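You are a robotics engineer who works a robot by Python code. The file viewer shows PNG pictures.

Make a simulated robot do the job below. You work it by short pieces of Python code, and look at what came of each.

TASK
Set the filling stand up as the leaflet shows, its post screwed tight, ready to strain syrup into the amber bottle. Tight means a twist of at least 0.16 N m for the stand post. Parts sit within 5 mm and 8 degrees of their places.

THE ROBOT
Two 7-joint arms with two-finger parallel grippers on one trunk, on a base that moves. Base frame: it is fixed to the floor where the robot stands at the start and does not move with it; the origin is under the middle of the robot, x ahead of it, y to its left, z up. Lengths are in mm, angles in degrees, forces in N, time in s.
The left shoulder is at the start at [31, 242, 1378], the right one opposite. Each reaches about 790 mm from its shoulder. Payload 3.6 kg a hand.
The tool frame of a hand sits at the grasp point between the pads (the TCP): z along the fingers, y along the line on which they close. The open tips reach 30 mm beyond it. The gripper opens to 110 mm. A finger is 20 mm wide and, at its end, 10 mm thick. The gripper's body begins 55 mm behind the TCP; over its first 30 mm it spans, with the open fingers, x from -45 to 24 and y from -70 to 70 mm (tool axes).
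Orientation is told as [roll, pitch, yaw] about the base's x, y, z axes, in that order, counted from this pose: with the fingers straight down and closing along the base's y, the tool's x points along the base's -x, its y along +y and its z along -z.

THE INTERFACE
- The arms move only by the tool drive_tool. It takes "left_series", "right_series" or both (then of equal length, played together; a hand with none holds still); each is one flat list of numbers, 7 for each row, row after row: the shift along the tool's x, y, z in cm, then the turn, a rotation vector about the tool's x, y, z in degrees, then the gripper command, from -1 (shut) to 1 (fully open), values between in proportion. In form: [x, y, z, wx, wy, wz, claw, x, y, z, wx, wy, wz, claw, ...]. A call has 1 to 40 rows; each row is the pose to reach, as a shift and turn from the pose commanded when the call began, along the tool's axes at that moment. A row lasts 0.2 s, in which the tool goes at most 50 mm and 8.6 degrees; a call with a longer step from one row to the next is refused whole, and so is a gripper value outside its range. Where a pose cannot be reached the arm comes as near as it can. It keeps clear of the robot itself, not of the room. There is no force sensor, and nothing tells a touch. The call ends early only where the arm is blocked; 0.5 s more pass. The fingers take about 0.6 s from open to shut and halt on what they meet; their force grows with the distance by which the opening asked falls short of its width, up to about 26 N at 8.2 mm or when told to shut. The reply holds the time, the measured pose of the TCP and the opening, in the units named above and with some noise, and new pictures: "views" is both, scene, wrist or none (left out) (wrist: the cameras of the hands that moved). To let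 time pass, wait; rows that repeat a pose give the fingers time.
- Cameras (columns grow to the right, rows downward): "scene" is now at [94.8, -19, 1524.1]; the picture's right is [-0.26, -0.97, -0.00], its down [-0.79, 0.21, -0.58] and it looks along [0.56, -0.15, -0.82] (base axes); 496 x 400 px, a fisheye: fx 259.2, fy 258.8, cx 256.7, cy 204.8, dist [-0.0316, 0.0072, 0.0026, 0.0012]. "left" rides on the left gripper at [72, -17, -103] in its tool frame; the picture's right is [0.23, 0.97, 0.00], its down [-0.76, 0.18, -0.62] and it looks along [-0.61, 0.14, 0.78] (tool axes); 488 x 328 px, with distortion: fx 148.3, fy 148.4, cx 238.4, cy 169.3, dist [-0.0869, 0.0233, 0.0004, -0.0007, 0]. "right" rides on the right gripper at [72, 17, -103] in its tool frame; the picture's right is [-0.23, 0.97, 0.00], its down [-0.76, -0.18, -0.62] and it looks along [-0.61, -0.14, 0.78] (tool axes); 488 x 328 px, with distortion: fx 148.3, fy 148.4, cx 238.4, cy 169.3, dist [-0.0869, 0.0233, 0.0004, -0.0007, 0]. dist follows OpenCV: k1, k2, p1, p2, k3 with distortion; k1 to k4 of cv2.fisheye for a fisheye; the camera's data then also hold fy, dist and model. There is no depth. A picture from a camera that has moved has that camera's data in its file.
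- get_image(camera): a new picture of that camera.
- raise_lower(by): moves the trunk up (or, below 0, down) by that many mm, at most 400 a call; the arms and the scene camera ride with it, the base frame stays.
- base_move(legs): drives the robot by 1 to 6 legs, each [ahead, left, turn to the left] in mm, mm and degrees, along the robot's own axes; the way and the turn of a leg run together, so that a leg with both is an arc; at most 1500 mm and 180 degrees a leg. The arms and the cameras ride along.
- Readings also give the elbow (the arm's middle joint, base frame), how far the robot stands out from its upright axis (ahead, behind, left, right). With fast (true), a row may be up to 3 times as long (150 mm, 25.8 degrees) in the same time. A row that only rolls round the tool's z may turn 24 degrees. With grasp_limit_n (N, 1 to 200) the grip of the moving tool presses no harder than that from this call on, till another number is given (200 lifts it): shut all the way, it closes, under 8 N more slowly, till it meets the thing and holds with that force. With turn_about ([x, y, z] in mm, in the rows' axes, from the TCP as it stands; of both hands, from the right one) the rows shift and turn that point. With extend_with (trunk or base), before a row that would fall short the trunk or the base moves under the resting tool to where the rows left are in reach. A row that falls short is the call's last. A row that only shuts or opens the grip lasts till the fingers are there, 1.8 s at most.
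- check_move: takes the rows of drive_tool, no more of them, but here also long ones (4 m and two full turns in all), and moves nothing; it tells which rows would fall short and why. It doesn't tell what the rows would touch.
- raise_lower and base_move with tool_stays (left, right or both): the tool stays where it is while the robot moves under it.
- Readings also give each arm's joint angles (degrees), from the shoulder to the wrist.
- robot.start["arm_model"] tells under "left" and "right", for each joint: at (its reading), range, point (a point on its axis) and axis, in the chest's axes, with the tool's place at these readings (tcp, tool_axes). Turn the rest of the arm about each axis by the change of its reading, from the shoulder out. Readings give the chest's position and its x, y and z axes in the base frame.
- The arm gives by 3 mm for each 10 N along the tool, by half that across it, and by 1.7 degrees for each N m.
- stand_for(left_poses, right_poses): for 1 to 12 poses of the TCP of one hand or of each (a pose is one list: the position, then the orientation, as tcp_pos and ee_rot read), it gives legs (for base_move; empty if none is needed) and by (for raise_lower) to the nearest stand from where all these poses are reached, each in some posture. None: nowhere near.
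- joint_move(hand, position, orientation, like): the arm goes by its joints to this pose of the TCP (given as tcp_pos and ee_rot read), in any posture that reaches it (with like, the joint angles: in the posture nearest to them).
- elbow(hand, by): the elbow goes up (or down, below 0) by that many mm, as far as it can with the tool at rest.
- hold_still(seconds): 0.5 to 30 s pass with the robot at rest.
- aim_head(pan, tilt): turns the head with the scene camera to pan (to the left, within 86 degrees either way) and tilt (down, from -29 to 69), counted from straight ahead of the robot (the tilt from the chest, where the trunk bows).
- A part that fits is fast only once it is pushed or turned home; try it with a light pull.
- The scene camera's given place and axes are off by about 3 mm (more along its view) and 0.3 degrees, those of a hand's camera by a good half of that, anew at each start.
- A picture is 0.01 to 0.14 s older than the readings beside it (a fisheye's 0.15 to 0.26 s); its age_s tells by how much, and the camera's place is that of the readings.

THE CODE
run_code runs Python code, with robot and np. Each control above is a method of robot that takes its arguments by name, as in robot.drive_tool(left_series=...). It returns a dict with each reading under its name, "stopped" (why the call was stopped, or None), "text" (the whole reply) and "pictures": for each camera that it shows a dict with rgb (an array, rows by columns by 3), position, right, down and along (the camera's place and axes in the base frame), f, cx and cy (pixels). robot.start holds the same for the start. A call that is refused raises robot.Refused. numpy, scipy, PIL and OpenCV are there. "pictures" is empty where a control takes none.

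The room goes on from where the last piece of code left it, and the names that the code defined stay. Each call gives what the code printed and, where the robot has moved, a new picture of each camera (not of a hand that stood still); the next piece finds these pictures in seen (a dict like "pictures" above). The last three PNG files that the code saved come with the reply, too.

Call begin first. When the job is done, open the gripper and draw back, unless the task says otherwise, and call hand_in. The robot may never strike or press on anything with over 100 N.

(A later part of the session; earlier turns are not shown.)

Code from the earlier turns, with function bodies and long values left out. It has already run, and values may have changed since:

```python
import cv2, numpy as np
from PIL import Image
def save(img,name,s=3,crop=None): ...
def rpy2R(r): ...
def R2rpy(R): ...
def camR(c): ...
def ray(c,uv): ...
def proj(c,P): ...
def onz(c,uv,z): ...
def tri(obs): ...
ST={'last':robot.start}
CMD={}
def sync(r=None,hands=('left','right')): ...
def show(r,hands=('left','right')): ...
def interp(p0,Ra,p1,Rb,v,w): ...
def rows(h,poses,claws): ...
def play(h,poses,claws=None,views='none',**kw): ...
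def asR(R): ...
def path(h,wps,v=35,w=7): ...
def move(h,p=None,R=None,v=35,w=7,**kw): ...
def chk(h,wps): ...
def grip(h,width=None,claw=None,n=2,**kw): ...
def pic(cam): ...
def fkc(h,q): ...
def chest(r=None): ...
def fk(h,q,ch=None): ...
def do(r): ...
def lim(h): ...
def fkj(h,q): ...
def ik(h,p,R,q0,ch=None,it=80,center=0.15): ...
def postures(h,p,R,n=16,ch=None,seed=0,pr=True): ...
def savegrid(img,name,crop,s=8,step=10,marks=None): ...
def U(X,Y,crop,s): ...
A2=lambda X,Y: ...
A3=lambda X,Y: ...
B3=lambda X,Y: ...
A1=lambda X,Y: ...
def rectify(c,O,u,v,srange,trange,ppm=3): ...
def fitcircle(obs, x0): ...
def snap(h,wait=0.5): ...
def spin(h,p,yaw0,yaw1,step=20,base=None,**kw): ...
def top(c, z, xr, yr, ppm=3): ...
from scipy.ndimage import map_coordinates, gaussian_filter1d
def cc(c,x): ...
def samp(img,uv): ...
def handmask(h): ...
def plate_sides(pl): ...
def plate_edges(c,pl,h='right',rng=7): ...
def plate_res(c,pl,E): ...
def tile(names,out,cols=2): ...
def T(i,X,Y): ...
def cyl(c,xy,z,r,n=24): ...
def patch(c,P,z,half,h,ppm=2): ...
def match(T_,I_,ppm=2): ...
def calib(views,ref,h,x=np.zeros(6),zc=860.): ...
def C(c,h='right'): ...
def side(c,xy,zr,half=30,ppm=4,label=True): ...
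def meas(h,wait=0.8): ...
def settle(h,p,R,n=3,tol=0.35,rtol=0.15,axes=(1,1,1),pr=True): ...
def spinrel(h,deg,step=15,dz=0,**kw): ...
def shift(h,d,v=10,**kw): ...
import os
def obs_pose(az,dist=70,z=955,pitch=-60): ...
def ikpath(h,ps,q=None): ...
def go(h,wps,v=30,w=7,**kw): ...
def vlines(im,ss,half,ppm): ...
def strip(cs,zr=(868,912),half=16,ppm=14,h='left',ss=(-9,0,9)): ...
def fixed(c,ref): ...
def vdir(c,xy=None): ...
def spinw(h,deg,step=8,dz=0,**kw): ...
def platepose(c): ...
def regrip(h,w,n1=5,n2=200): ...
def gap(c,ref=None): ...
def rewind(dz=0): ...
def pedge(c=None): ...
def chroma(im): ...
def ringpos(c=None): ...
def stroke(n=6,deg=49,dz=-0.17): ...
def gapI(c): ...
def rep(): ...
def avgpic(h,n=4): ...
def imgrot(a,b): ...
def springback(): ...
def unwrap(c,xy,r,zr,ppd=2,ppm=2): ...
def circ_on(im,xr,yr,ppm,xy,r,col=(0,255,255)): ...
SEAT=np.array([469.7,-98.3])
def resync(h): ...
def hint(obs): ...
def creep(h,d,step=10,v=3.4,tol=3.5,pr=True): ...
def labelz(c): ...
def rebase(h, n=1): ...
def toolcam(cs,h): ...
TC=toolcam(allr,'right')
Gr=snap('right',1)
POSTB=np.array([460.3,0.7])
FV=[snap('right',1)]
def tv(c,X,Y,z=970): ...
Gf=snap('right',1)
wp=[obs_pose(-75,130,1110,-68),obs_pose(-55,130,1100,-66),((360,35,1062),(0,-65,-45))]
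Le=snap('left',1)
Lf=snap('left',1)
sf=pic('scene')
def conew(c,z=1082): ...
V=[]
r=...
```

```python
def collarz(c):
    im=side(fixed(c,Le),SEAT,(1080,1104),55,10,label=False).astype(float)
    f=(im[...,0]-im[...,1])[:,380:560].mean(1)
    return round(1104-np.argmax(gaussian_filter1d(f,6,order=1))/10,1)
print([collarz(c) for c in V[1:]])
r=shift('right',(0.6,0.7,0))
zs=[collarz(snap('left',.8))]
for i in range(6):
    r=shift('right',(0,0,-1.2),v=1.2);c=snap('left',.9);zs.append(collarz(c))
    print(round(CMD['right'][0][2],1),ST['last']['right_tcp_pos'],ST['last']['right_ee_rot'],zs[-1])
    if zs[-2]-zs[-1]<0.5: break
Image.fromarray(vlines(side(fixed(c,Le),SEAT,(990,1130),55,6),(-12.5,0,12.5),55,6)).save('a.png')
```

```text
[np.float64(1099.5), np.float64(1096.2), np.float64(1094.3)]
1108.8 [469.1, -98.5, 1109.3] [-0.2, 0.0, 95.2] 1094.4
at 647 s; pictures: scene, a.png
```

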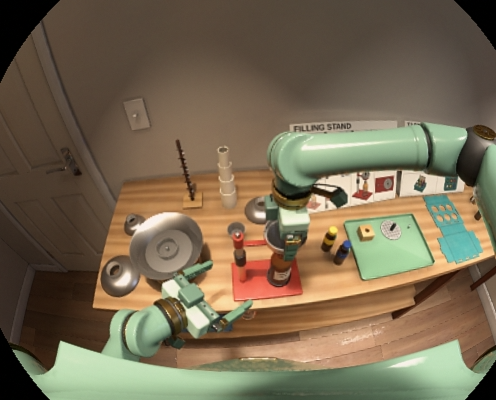

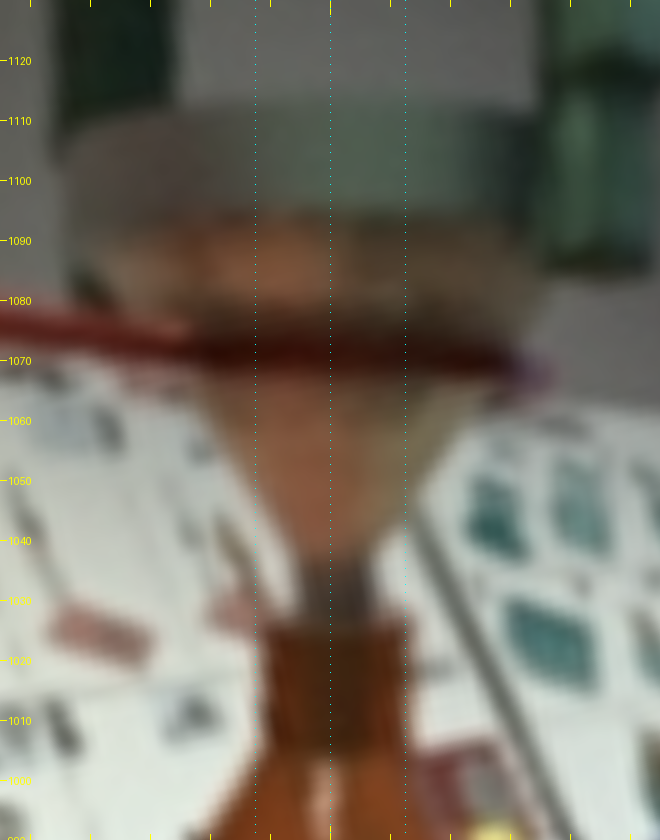

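```python
for i in range(3):
    r=shift('right',(0,0,-1.0),v=1);c=snap('left',.9);zs.append(collarz(c));print(round(CMD['right'][0][2],1),ST['last']['right_tcp_pos'],zs[-1])
    if zs[-2]-zs[-1]<0.5: break
r=shift('right',(0,0,1.5),v=1)
grip('right',97,n=3);grip('right',110,n=3);robot.hold_still(seconds=.8)
c1=snap('left',.5);print(collarz(c1))
r=shift('right',(0,0,60),v=6)
r=shift('right',(0,0,40),v=15)
c2=snap('left',1);FC=snap('right',.5)
Image.fromarray(np.hstack([vlines(side(fixed(c,Le),SEAT,(990,1130),55,6),(-12.5,0,12.5),55,6) for c in (c1,c2)])).save('a.png')
c=C(FC);savegrid(c['rgb'],'b.png',(180,70,300,170),8,marks=np.vstack([cyl(c,SEAT,1105.5,46,48),cyl(c,SEAT,1042,4,12)]))
```

```text
1107.8 [469.0, -98.4, 1107.7] 1092.3
1106.8 [468.7, -98.5, 1107.2] 1092.1
1092.1
at 658 s; pictures: scene, right, a.png, b.png
```

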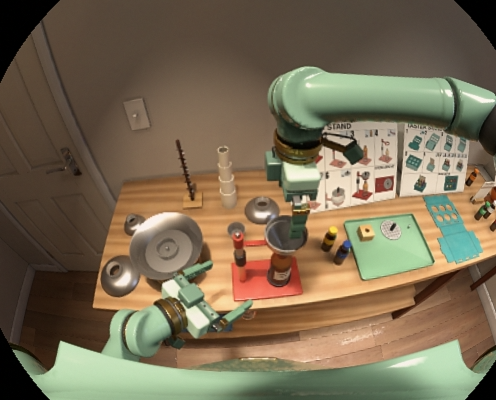

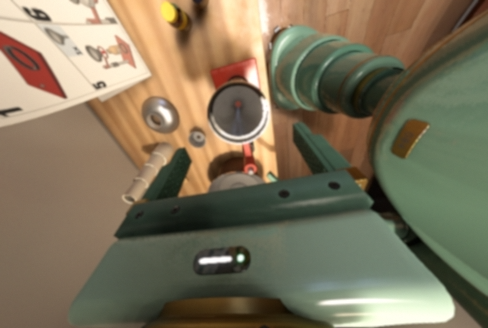

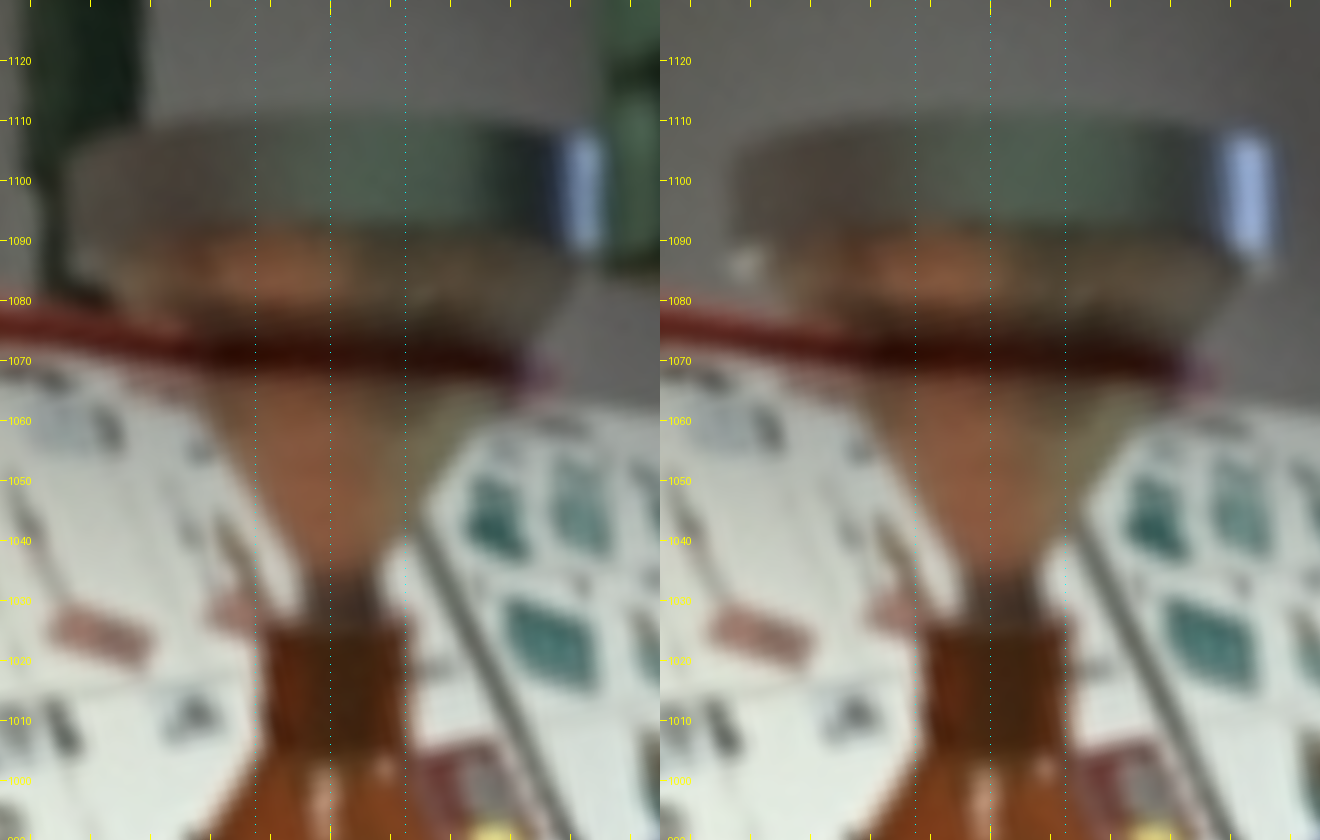

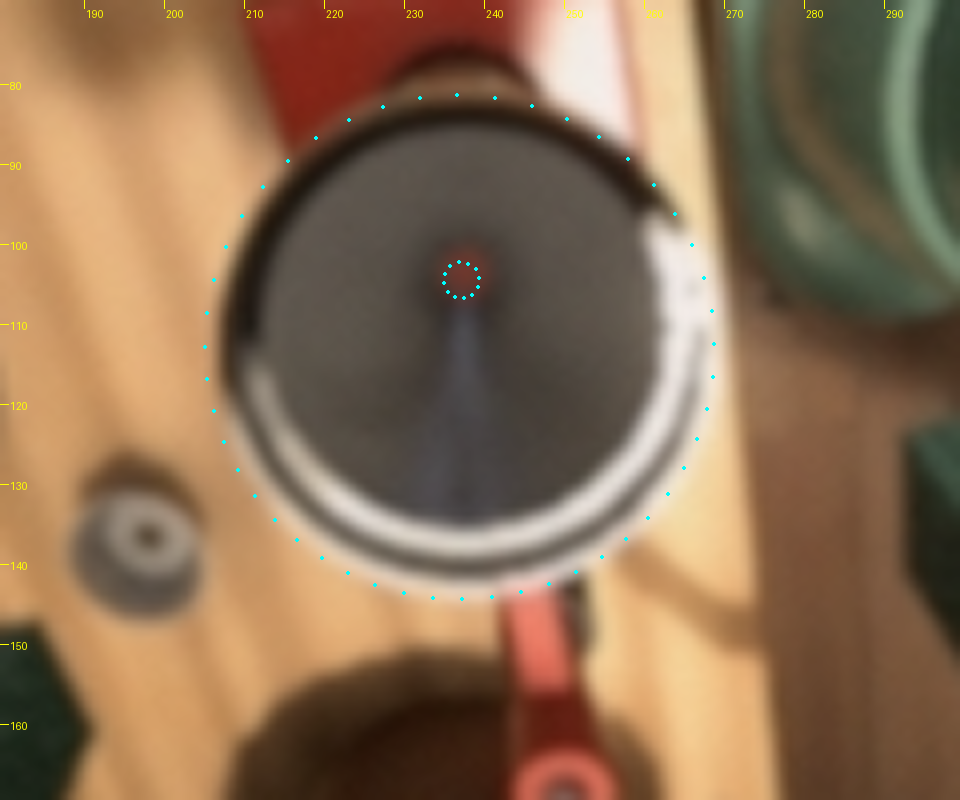

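```python
rebase('left')
for wp in ([((310,90,1040),(0,-55,-45)),((295,150,1000),(0,-35,-40))],[((300,95,1050),(0,-65,-45))],[((300,100,1000),(0,-65,-45))]):
    chk('left',wp)
STR=np.array([626.5,-505.])
xr=(576,677);yr=(-555,-455)
Image.fromarray(np.hstack([top(C(c),868,xr,yr,5) for c in (Gr,Gf,FV[0])])).save('a.png')
```

```text
left hand would fall short: row 2, 3 (row 2: joint 5 at its end (1 is at the shoulder); short by 9.0 mm and 3.0 degrees; another posture of the arm reaches the last pose; with extend_with the robot looks for a place from which the rows are in reach)
every row is in reach
every row is in reach
at 659 s; pictures: scene, a.png
```

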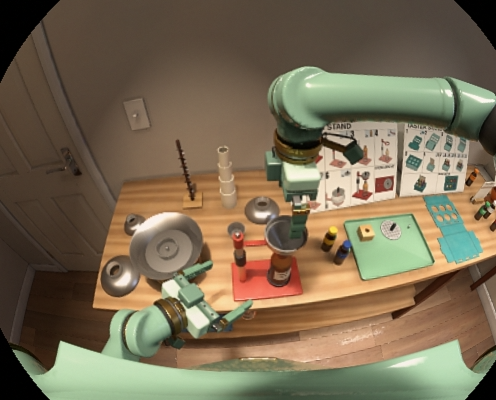

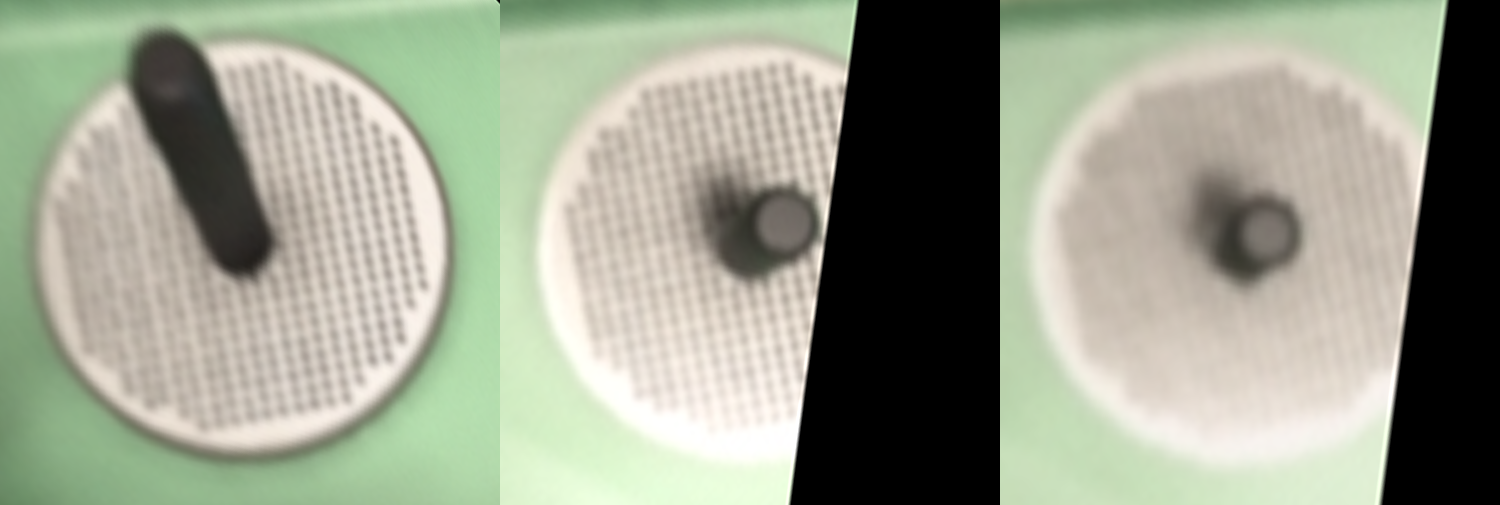

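```python
r=go('left',[((290,105,1020),(0,-65,-45))],v=18);show(r,('left',))
r=go('right',[((540,-280,1200),(0,0,100))],v=25)
r=do(robot.base_move(legs=[[0,-200,0]]));print(r['robot x, y, heading'])
r=do(robot.raise_lower(by=-50));print(r['chest position'],r['stands out'])
STR=np.array([627.,-504.])
grip('right',44,n=3);rebase('right')
r=go('right',[((*STR,1060),(0,0,101)),((*STR,965),(0,0,101))],v=18);resync('right');show(r,('right',))
KV=[snap('right',1)]
for d in (-90,180,-90):
    r=spinrel('right',d)
    KV.append(snap('right',1.5))
xr=(576,677);yr=(-555,-455)
Image.fromarray(np.vstack([np.hstack([top(C(c),z,xr,yr,4) for c in KV]) for z in (868,900)])).save('a.png')
```

```text
left [289.9, 102.0, 1019.9] [0.3, -64.9, -45.3] w 110.1 q [-43.7, 32.7, -14.3, 130.9, -131.6, 21.5, 127.8] el [-72.0, 361.6, 1184.5]
t 661.2 stopped None
left [291.7, -99.3, 1019.3] [0.0, -65.1, -45.4] w 110.1 q [-43.6, 32.9, -14.4, 130.8, -131.2, 21.2, 127.6] el [-68.1, 163.3, 1186.3]
right [537.1, -484.9, 1199.4] [-0.2, -0.1, 99.8] w 109.5 q [98.4, 46.3, -100.0, 98.3, 125.2, -101.4, -17.0] el [333.4, -690.2, 1417.9]
t 665.6 stopped None
[67.7, -240.8, 0.0]
left [290.9, -99.0, 970.1] [0.2, -65.2, -45.5] w 110.1 q [-47.2, 8.1, 0.8, 131.3, -124.8, 48.6, 93.0] el [-110.2, 46.7, 1120.3]
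right [536.9, -483.2, 1151.7] [-0.6, 0.0, 99.7] w 109.5 q [93.6, 47.6, -91.8, 100.2, 124.6, -107.5, -12.9] el [337.2, -692.2, 1344.5]
t 666.8 stopped None
[85.4, -241.4, 1343.4] [537.0, 325.0, 339.0, 519.0]
cmd-meas [1.7 0.  0.2] [0.28 0.16 0.1 ]
right [625.3, -503.8, 964.4] [0.0, 0.2, 100.9] w 43.4 q [71.2, 29.8, -87.1, 58.3, 103.5, -87.7, -45.5] el [372.1, -615.9, 1241.9]
t 673.9 stopped None
at 686 s; pictures: scene, right, left, a.png
```

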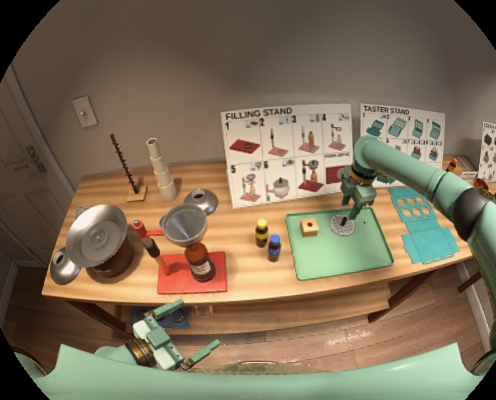

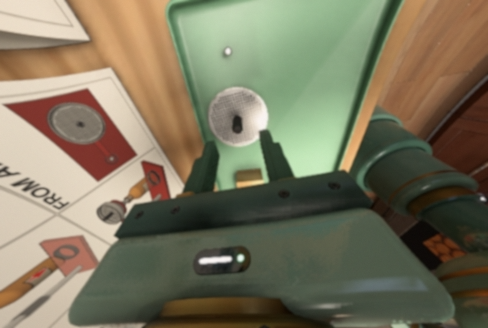

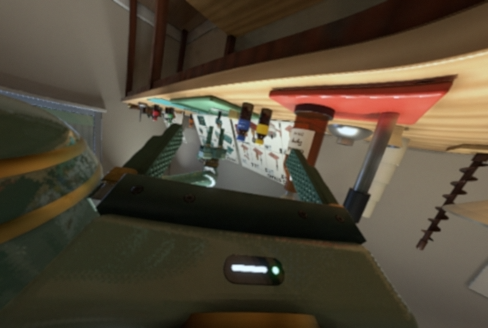

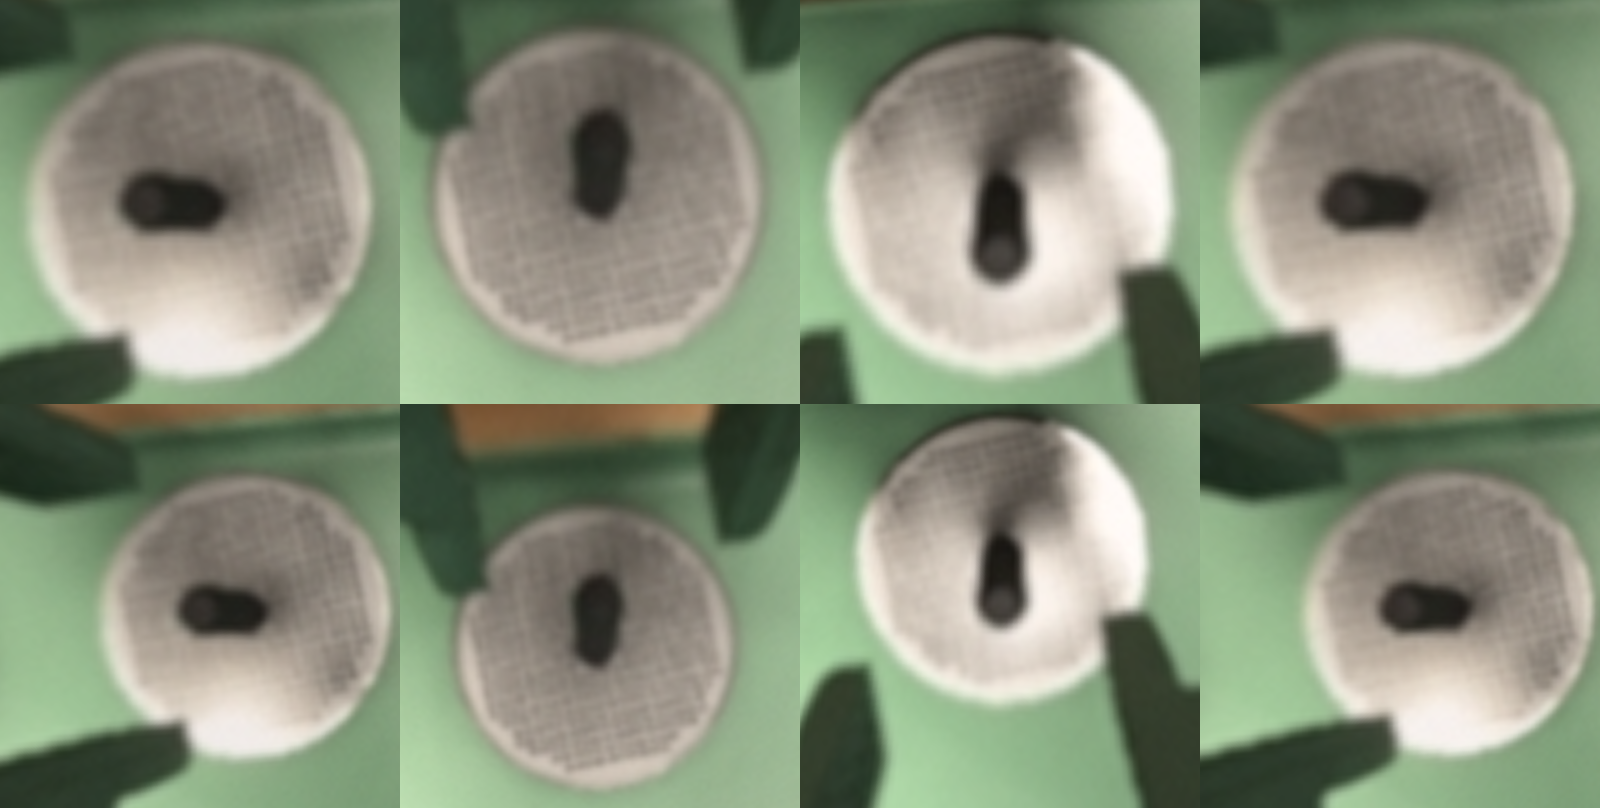

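```python
STR=np.array([626.4,-505.1])
c=snap('right',.5);print(c['tcp'])
uv=proj(TC,[0,0,c['tcp'][2]-899]);print(uv)
r=shift('right',(0.3,-1.0,0))
ok=creep('right',(0,0,-60),step=8,v=2.7,tol=3)
Gk=snap('right',1);print(Gk['tcp'],Gk['rot'])
savegrid(Gk['rgb'],'a.png',(185,85,290,185),9,marks=np.vstack([cyl(TC,(0,0),Gk['tcp'][2]-868,42,48),cyl(TC,(0,0),Gk['tcp'][2]-899,6,12)]))
```

```text
[ 627.3 -504.   963.1]
[237.21 128.93]
creep ok [ 629.2 -504.9  905.8] [0.2, 0.3, 101.1] lag 0.7
[ 629.2 -505.   905.8] [  0.1   0.3 101. ]
at 696 s; pictures: scene, right, a.png
```

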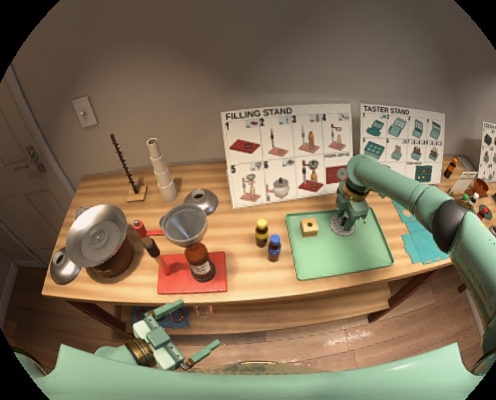

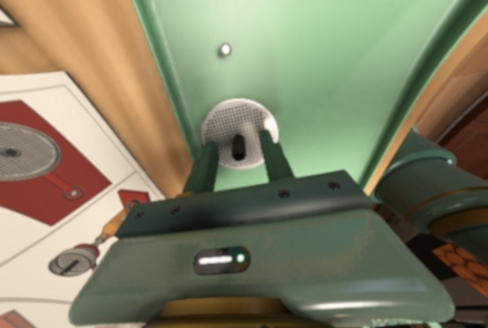

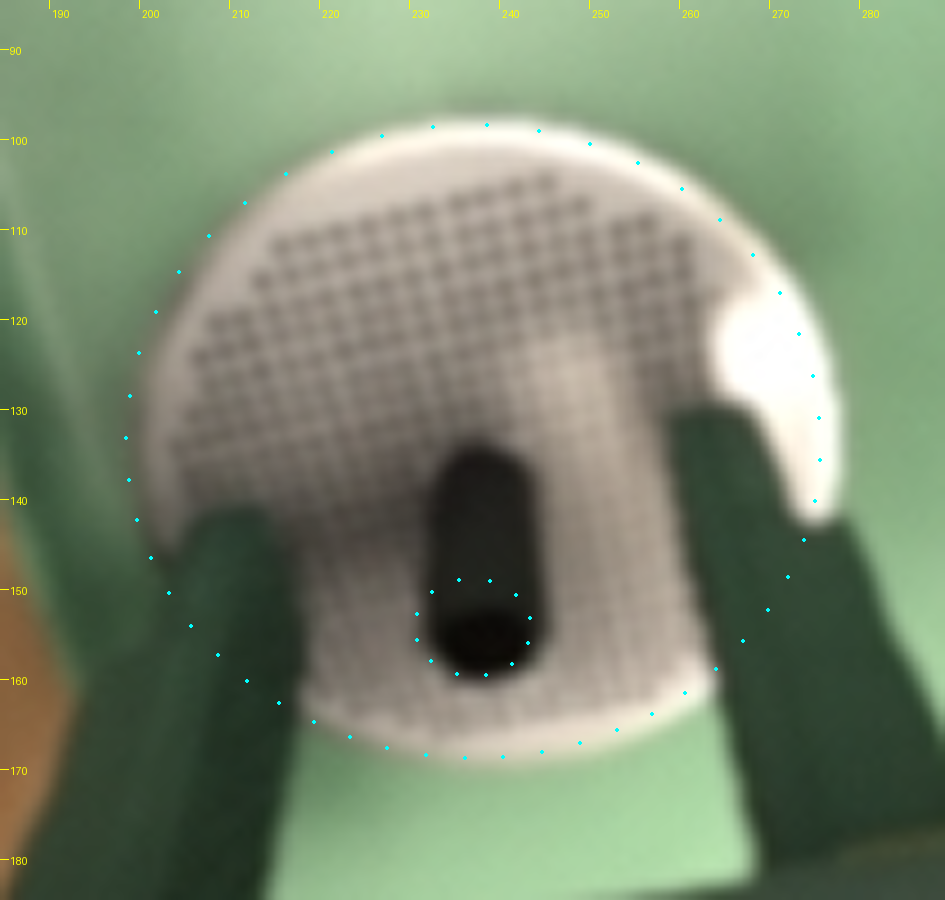

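```python
r=shift('right',(-1.4,-0.2,0))
r=regrip('right',21,5,18);show(r,('right',))
Gk1=snap('right',.5)
r=shift('right',(0,0,20),v=4)
r=go('right',[((620,-500,1060),None),((540,-480,1150),(0,0,95.4))],v=22)
Gk2=snap('right',1)
r=do(robot.raise_lower(by=50))
r=do(robot.base_move(legs=[[0,200,0]]));print(r['robot x, y, heading'])
Gk3=snap('right',1)
mk=np.vstack([cyl(TC,(0,0),37,42,48),cyl(TC,(0,0),6,6,12)])
for i,c in enumerate((Gk1,Gk2,Gk3)): savegrid(c['rgb'],f't{i}.png',(190,85,285,180),5,marks=mk)
tile(['t0.png','t1.png','t2.png'],'a.png',3)
for i in range(3): os.remove(f't{i}.png')
```

```text
right [626.2, -505.3, 904.1] [0.0, 0.2, 101.1] w 12.8 q [64.8, 23.5, -84.2, 45.0, 98.3, -80.9, -55.0] el [371.2, -579.2, 1205.9]
t 700.9 stopped None
left [292.7, -99.6, 1018.2] [-0.2, -65.1, -45.3] w 110.1 q [-46.6, 1.9, 4.0, 131.1, -128.0, 56.4, 88.6] el [-112.8, 14.2, 1163.1]
right [541.1, -479.7, 1198.8] [0.1, 0.3, 95.6] w 12.8 q [90.1, 45.5, -88.8, 97.1, 124.7, -110.4, -8.3] el [336.7, -684.4, 1389.6]
t 708.0 stopped None
left [292.3, 98.1, 1019.1] [0.0, -65.1, -45.5] w 110.1 q [-46.6, 1.9, 4.0, 131.1, -128.0, 56.4, 88.6] el [-113.8, 210.8, 1159.6]
right [541.1, -282.8, 1199.1] [0.1, 0.2, 95.3] w 12.8 q [90.1, 45.5, -88.8, 97.1, 124.7, -110.4, -8.3] el [339.0, -485.9, 1386.3]
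t 709.9 stopped None
[69.6, -43.2, 0.2]
at 711 s; pictures: scene, right, left, a.png
```

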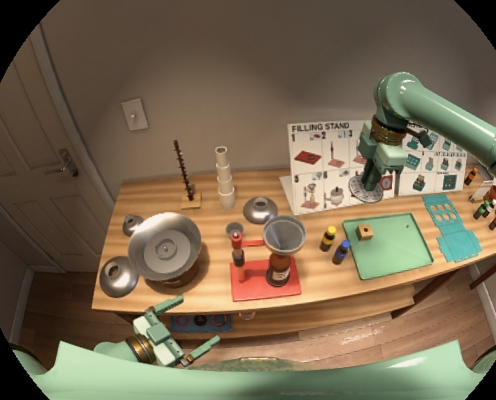

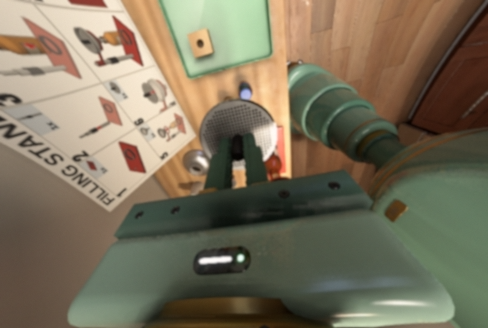

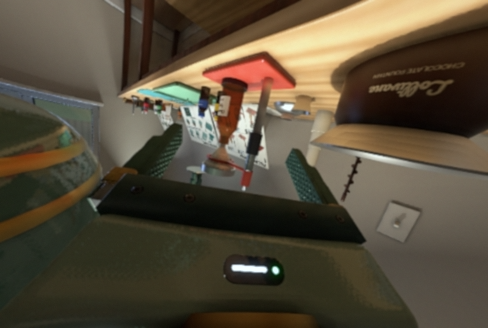

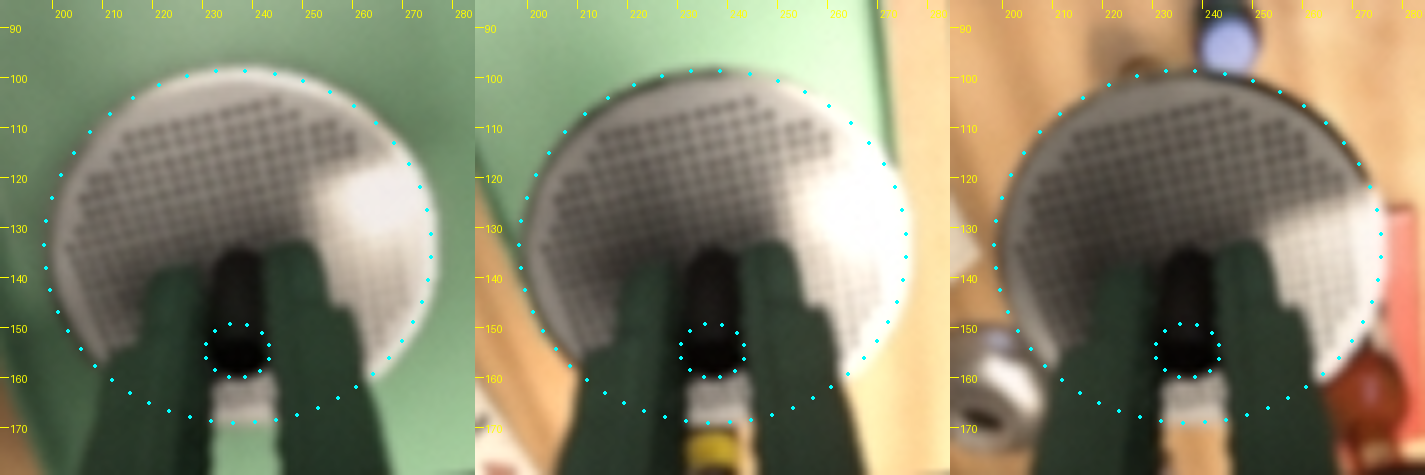

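```python
rebase('right')
r=go('right',[((469,-30,1190),(0,0,95.4))],v=22);Fa=snap('right',1.5);print(Fa['tcp'],Fa['rot'])
FU=np.array([468.8,-98.3]);xr=(409,529);yr=(-158,-38)
ims=[circ_on(top(C(c),1105,xr,yr,5),xr,yr,5,FU,45.5) for c in (Fa,FC)]
Image.fromarray(np.hstack(ims)).save('a.png')
r=go('right',[((*FU,1170),(0,0,95.4))],v=15);resync('right')
rebase('left')
for wp in ([((335,60,1070),(0,-65,-45)),((350,35,1105),(0,-68,-45))],[((335,60,1070),(0,-65,-45)),((360,35,1085),(0,-68,-45))]): chk('left',wp)
```

```text
[ 466.2  -30.8 1190.5] [ 0.1 -0.1 95.3]
cmd-meas [ 2.9 -1.5 -1.2] [-0.19 -0.12  0.1 ]
every row is in reach
every row is in reach
at 720 s; pictures: scene, right, a.png
```

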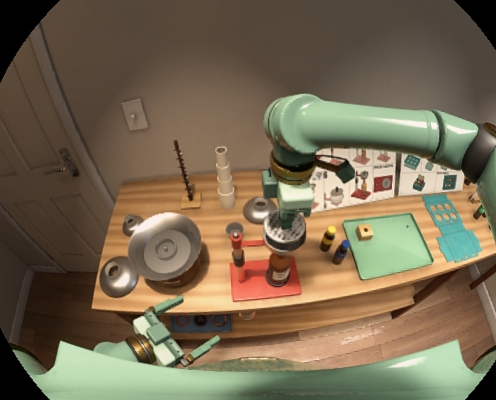

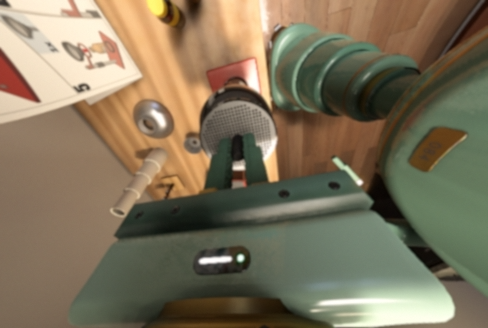

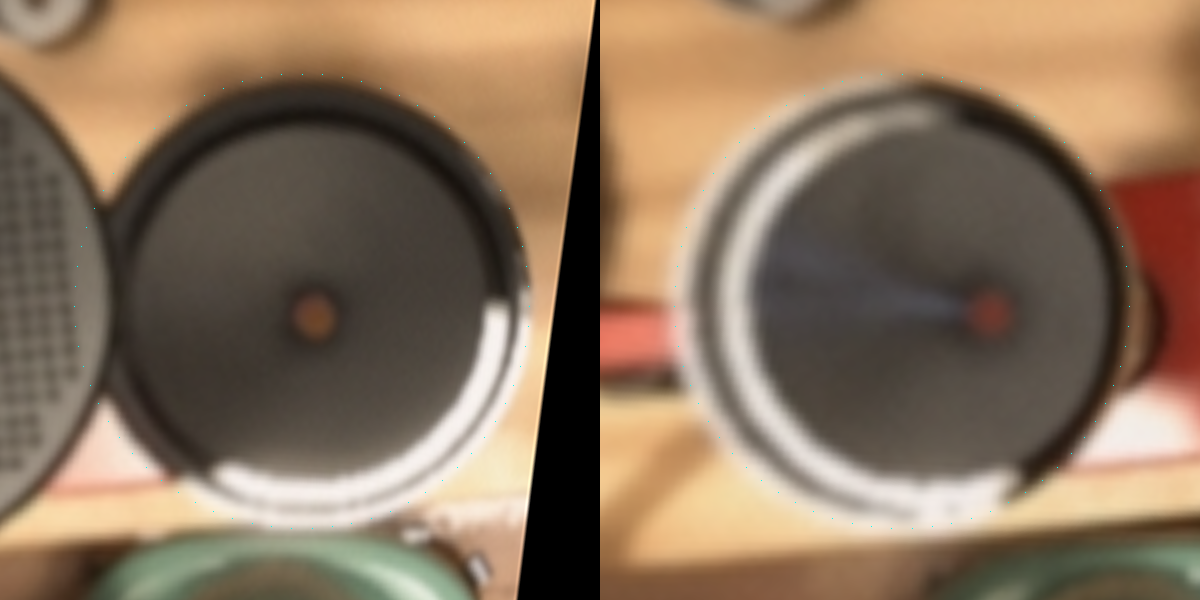

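```python
FU=np.array([468.3,-98.7])
r=go('left',[((335,60,1070),(0,-65,-45)),((352,35,1115),(0,-68,-45))],v=15);show(r,('left',))
r=shift('right',(2.4,-1.6,0))
ok=creep('right',(0,0,-22),step=8,v=2.7,tol=3)
Lg=snap('left',1.5);Rg=snap('right',.5);print(Lg['position'],vdir(Lg,FU),Rg['tcp'])
Image.fromarray(vlines(side(Lg,FU,(1060,1160),60,10),(-45,-42,42,45),60,10)).save('a.png')
savegrid(Rg['rgb'],'b.png',(185,85,290,185),9,marks=cyl(TC,(0,0),Rg['tcp'][2]-1105,45,48))
```

```text
left [353.4, 34.2, 1117.1] [-0.1, -68.3, -45.1] w 110.1 q [-33.8, -6.5, -7.0, 143.4, -159.2, 71.0, 108.6] el [-54.9, 160.3, 1123.2]
t 722.1 stopped None
creep ok [ 471.   -98.8 1148.3] [0.1, -0.2, 95.3] lag -1.8
[ 253.9  111.  1086.6] [-0.7  -0.71] [ 469.8  -98.1 1148.4]
at 728 s; pictures: scene, right, left, a.png, b.png
```

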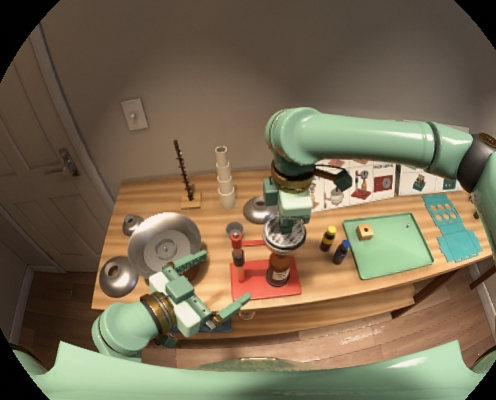

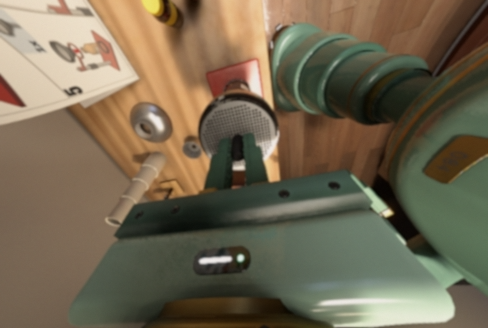

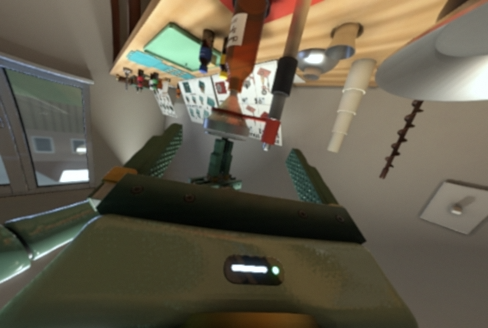

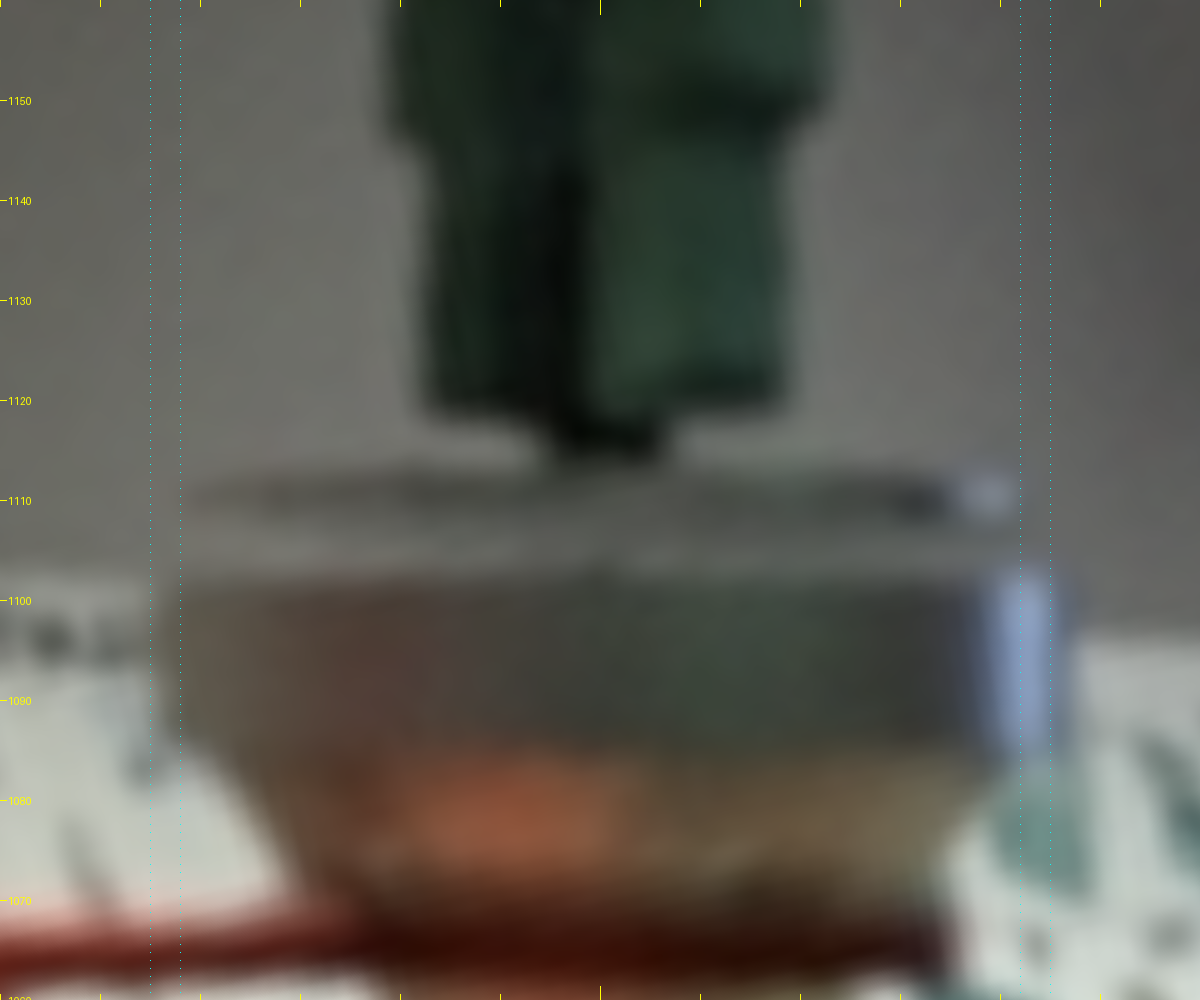

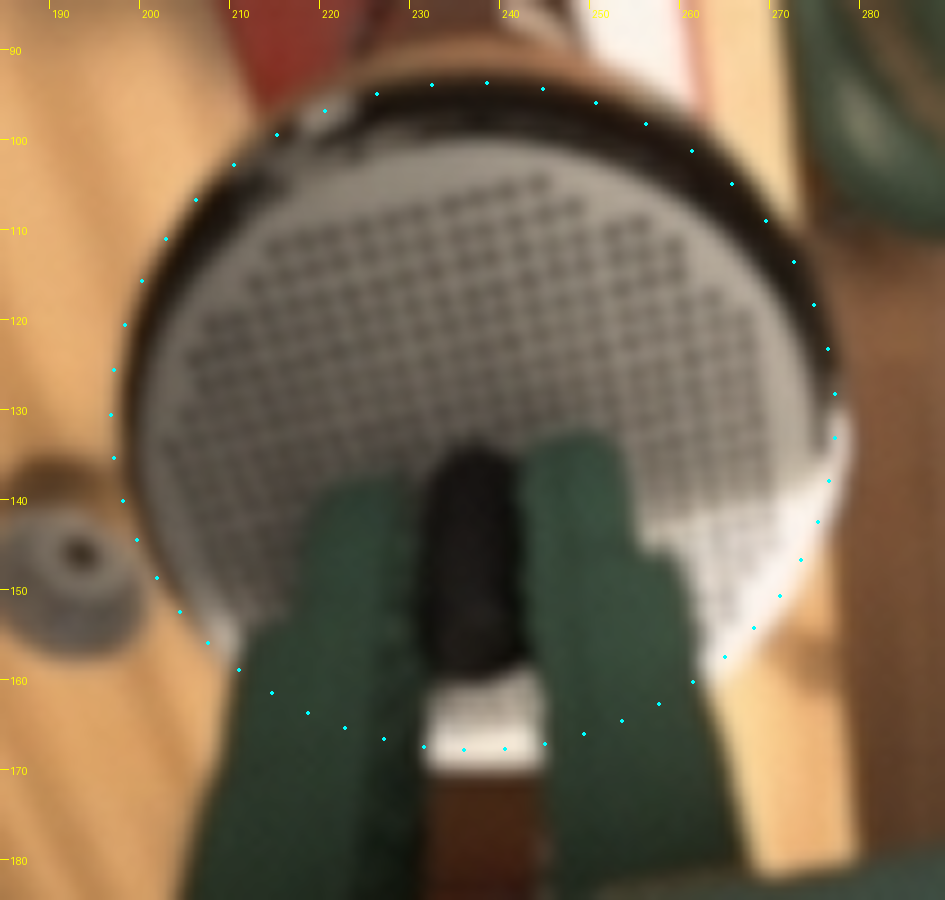

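```python
r=shift('right',(-0.6,-0.9,0))
def patchL(c,z0,z1): return cv2.cvtColor(side(fixed(c,Lg),FU,(z0,z1),30,5,label=False),cv2.COLOR_RGB2GRAY).astype(np.float32)
TF=patchL(Lg,1138,1160)[:,10:-10]
def handz(c):
    d,s=match(TF,patchL(c,1105,1165),5);return round(-(d[0]+14),1) if d is not None else None
zs=[handz(snap('left',.8))];print(zs)
for i in range(14):
    st=3 if i<5 else 1.5
    r=shift('right',(0,0,-st),v=1.5);c=snap('left',.9);zs.append(handz(c));pm=np.array(ST['last']['right_tcp_pos'])
    print(round(CMD['right'][0][2],1),pm,ST['last']['right_ee_rot'],zs[-1])
    if zs[-2]-zs[-1]<0.4 and (len(zs)>2 and zs[-3]-zs[-1]<1.6 or st==3): break
Rh=snap('right',.5)
Image.fromarray(vlines(side(fixed(c,Lg),FU,(1060,1160),60,8),(-45,45),60,8)).save('a.png')
savegrid(Rh['rgb'],'b.png',(180,85,295,190),8)
```

```text
[np.float64(0.0)]
1145.0 [ 469.8  -98.7 1145.9] [0.1, -0.2, 95.3] -2.8
1142.0 [ 469.3  -98.6 1143. ] [0.1, -0.2, 95.3] -5.2
1139.0 [ 469.7  -98.2 1141. ] [0.1, -0.2, 95.3] -7.8
1136.0 [ 468.8  -99.5 1137.3] [0.1, -0.2, 95.3] -11.5
1133.0 [ 469.3  -99.8 1135.5] [0.1, -0.2, 95.3] -14.5
1131.5 [ 468.4  -99.6 1133.7] [0.1, -0.2, 95.3] -16.5
1130.0 [ 469.6  -99.7 1131.3] [0.1, -0.2, 95.3] -17.8
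1128.5 [ 469.7  -99.4 1129.9] [0.1, -0.2, 95.3] -19.4
1127.0 [ 469.8  -99.4 1130.1] [0.0, -0.2, 95.3] -20.2
1125.5 [ 469.9  -99.5 1130.1] [0.0, -0.2, 95.3] -20.5
at 745 s; pictures: scene, right, a.png, b.png
```

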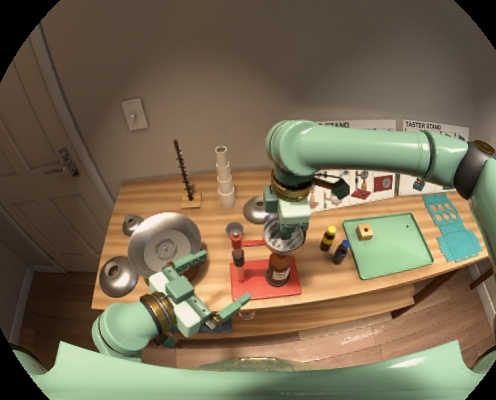

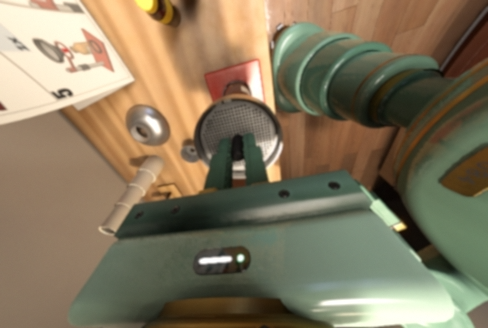

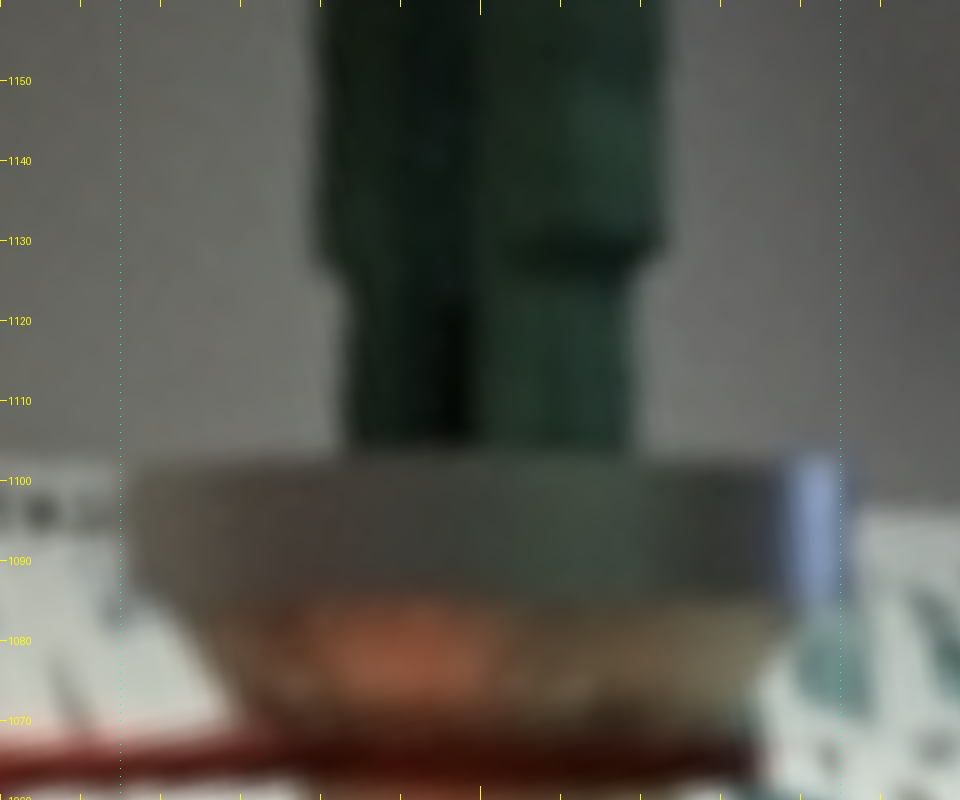

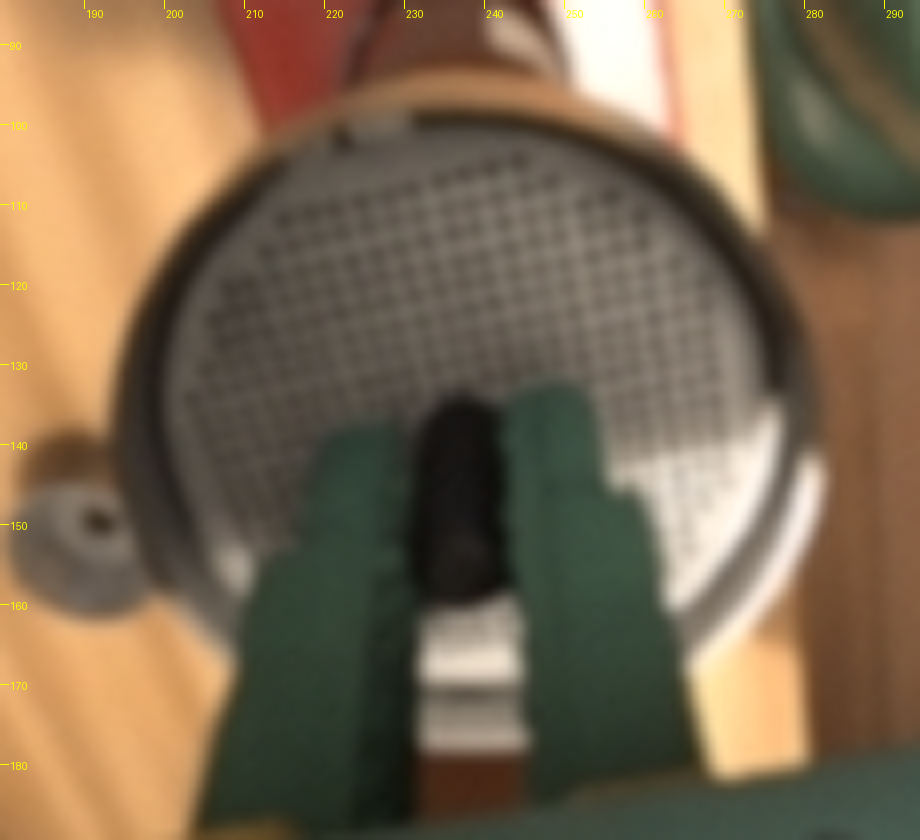

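```python
r=shift('right',(0,0,2.8),v=1.4)
grip('right',20,n=3);grip('right',34,n=3);robot.hold_still(seconds=.8)
r=shift('right',(0,0,45),v=5)
r=shift('right',(0,0,25),v=10)
grip('right',110,n=3,grasp_limit_n=200)
Lh=snap('left',1)
E1=snap('right',.5)
rebase('right')
r=go('right',[((469,-30,1200),(0,0,95.4))],v=15);E2=snap('right',1.5)
xr=(405,535);yr=(-160,25)
def ov(c,z):
    im=top(C(c),z,xr,yr,4);circ_on(im,xr,yr,4,FU,45);circ_on(im,xr,yr,4,FU,42);circ_on(im,xr,yr,4,POSTB,11);return im
Image.fromarray(np.hstack([ov(E1,1100),ov(E2,1100)])).save('a.png')
Image.fromarray(side(Lh,FU,(860,1150),130,3.5)).save('b.png')
```

```text
at 758 s; pictures: scene, right, a.png, b.png
```

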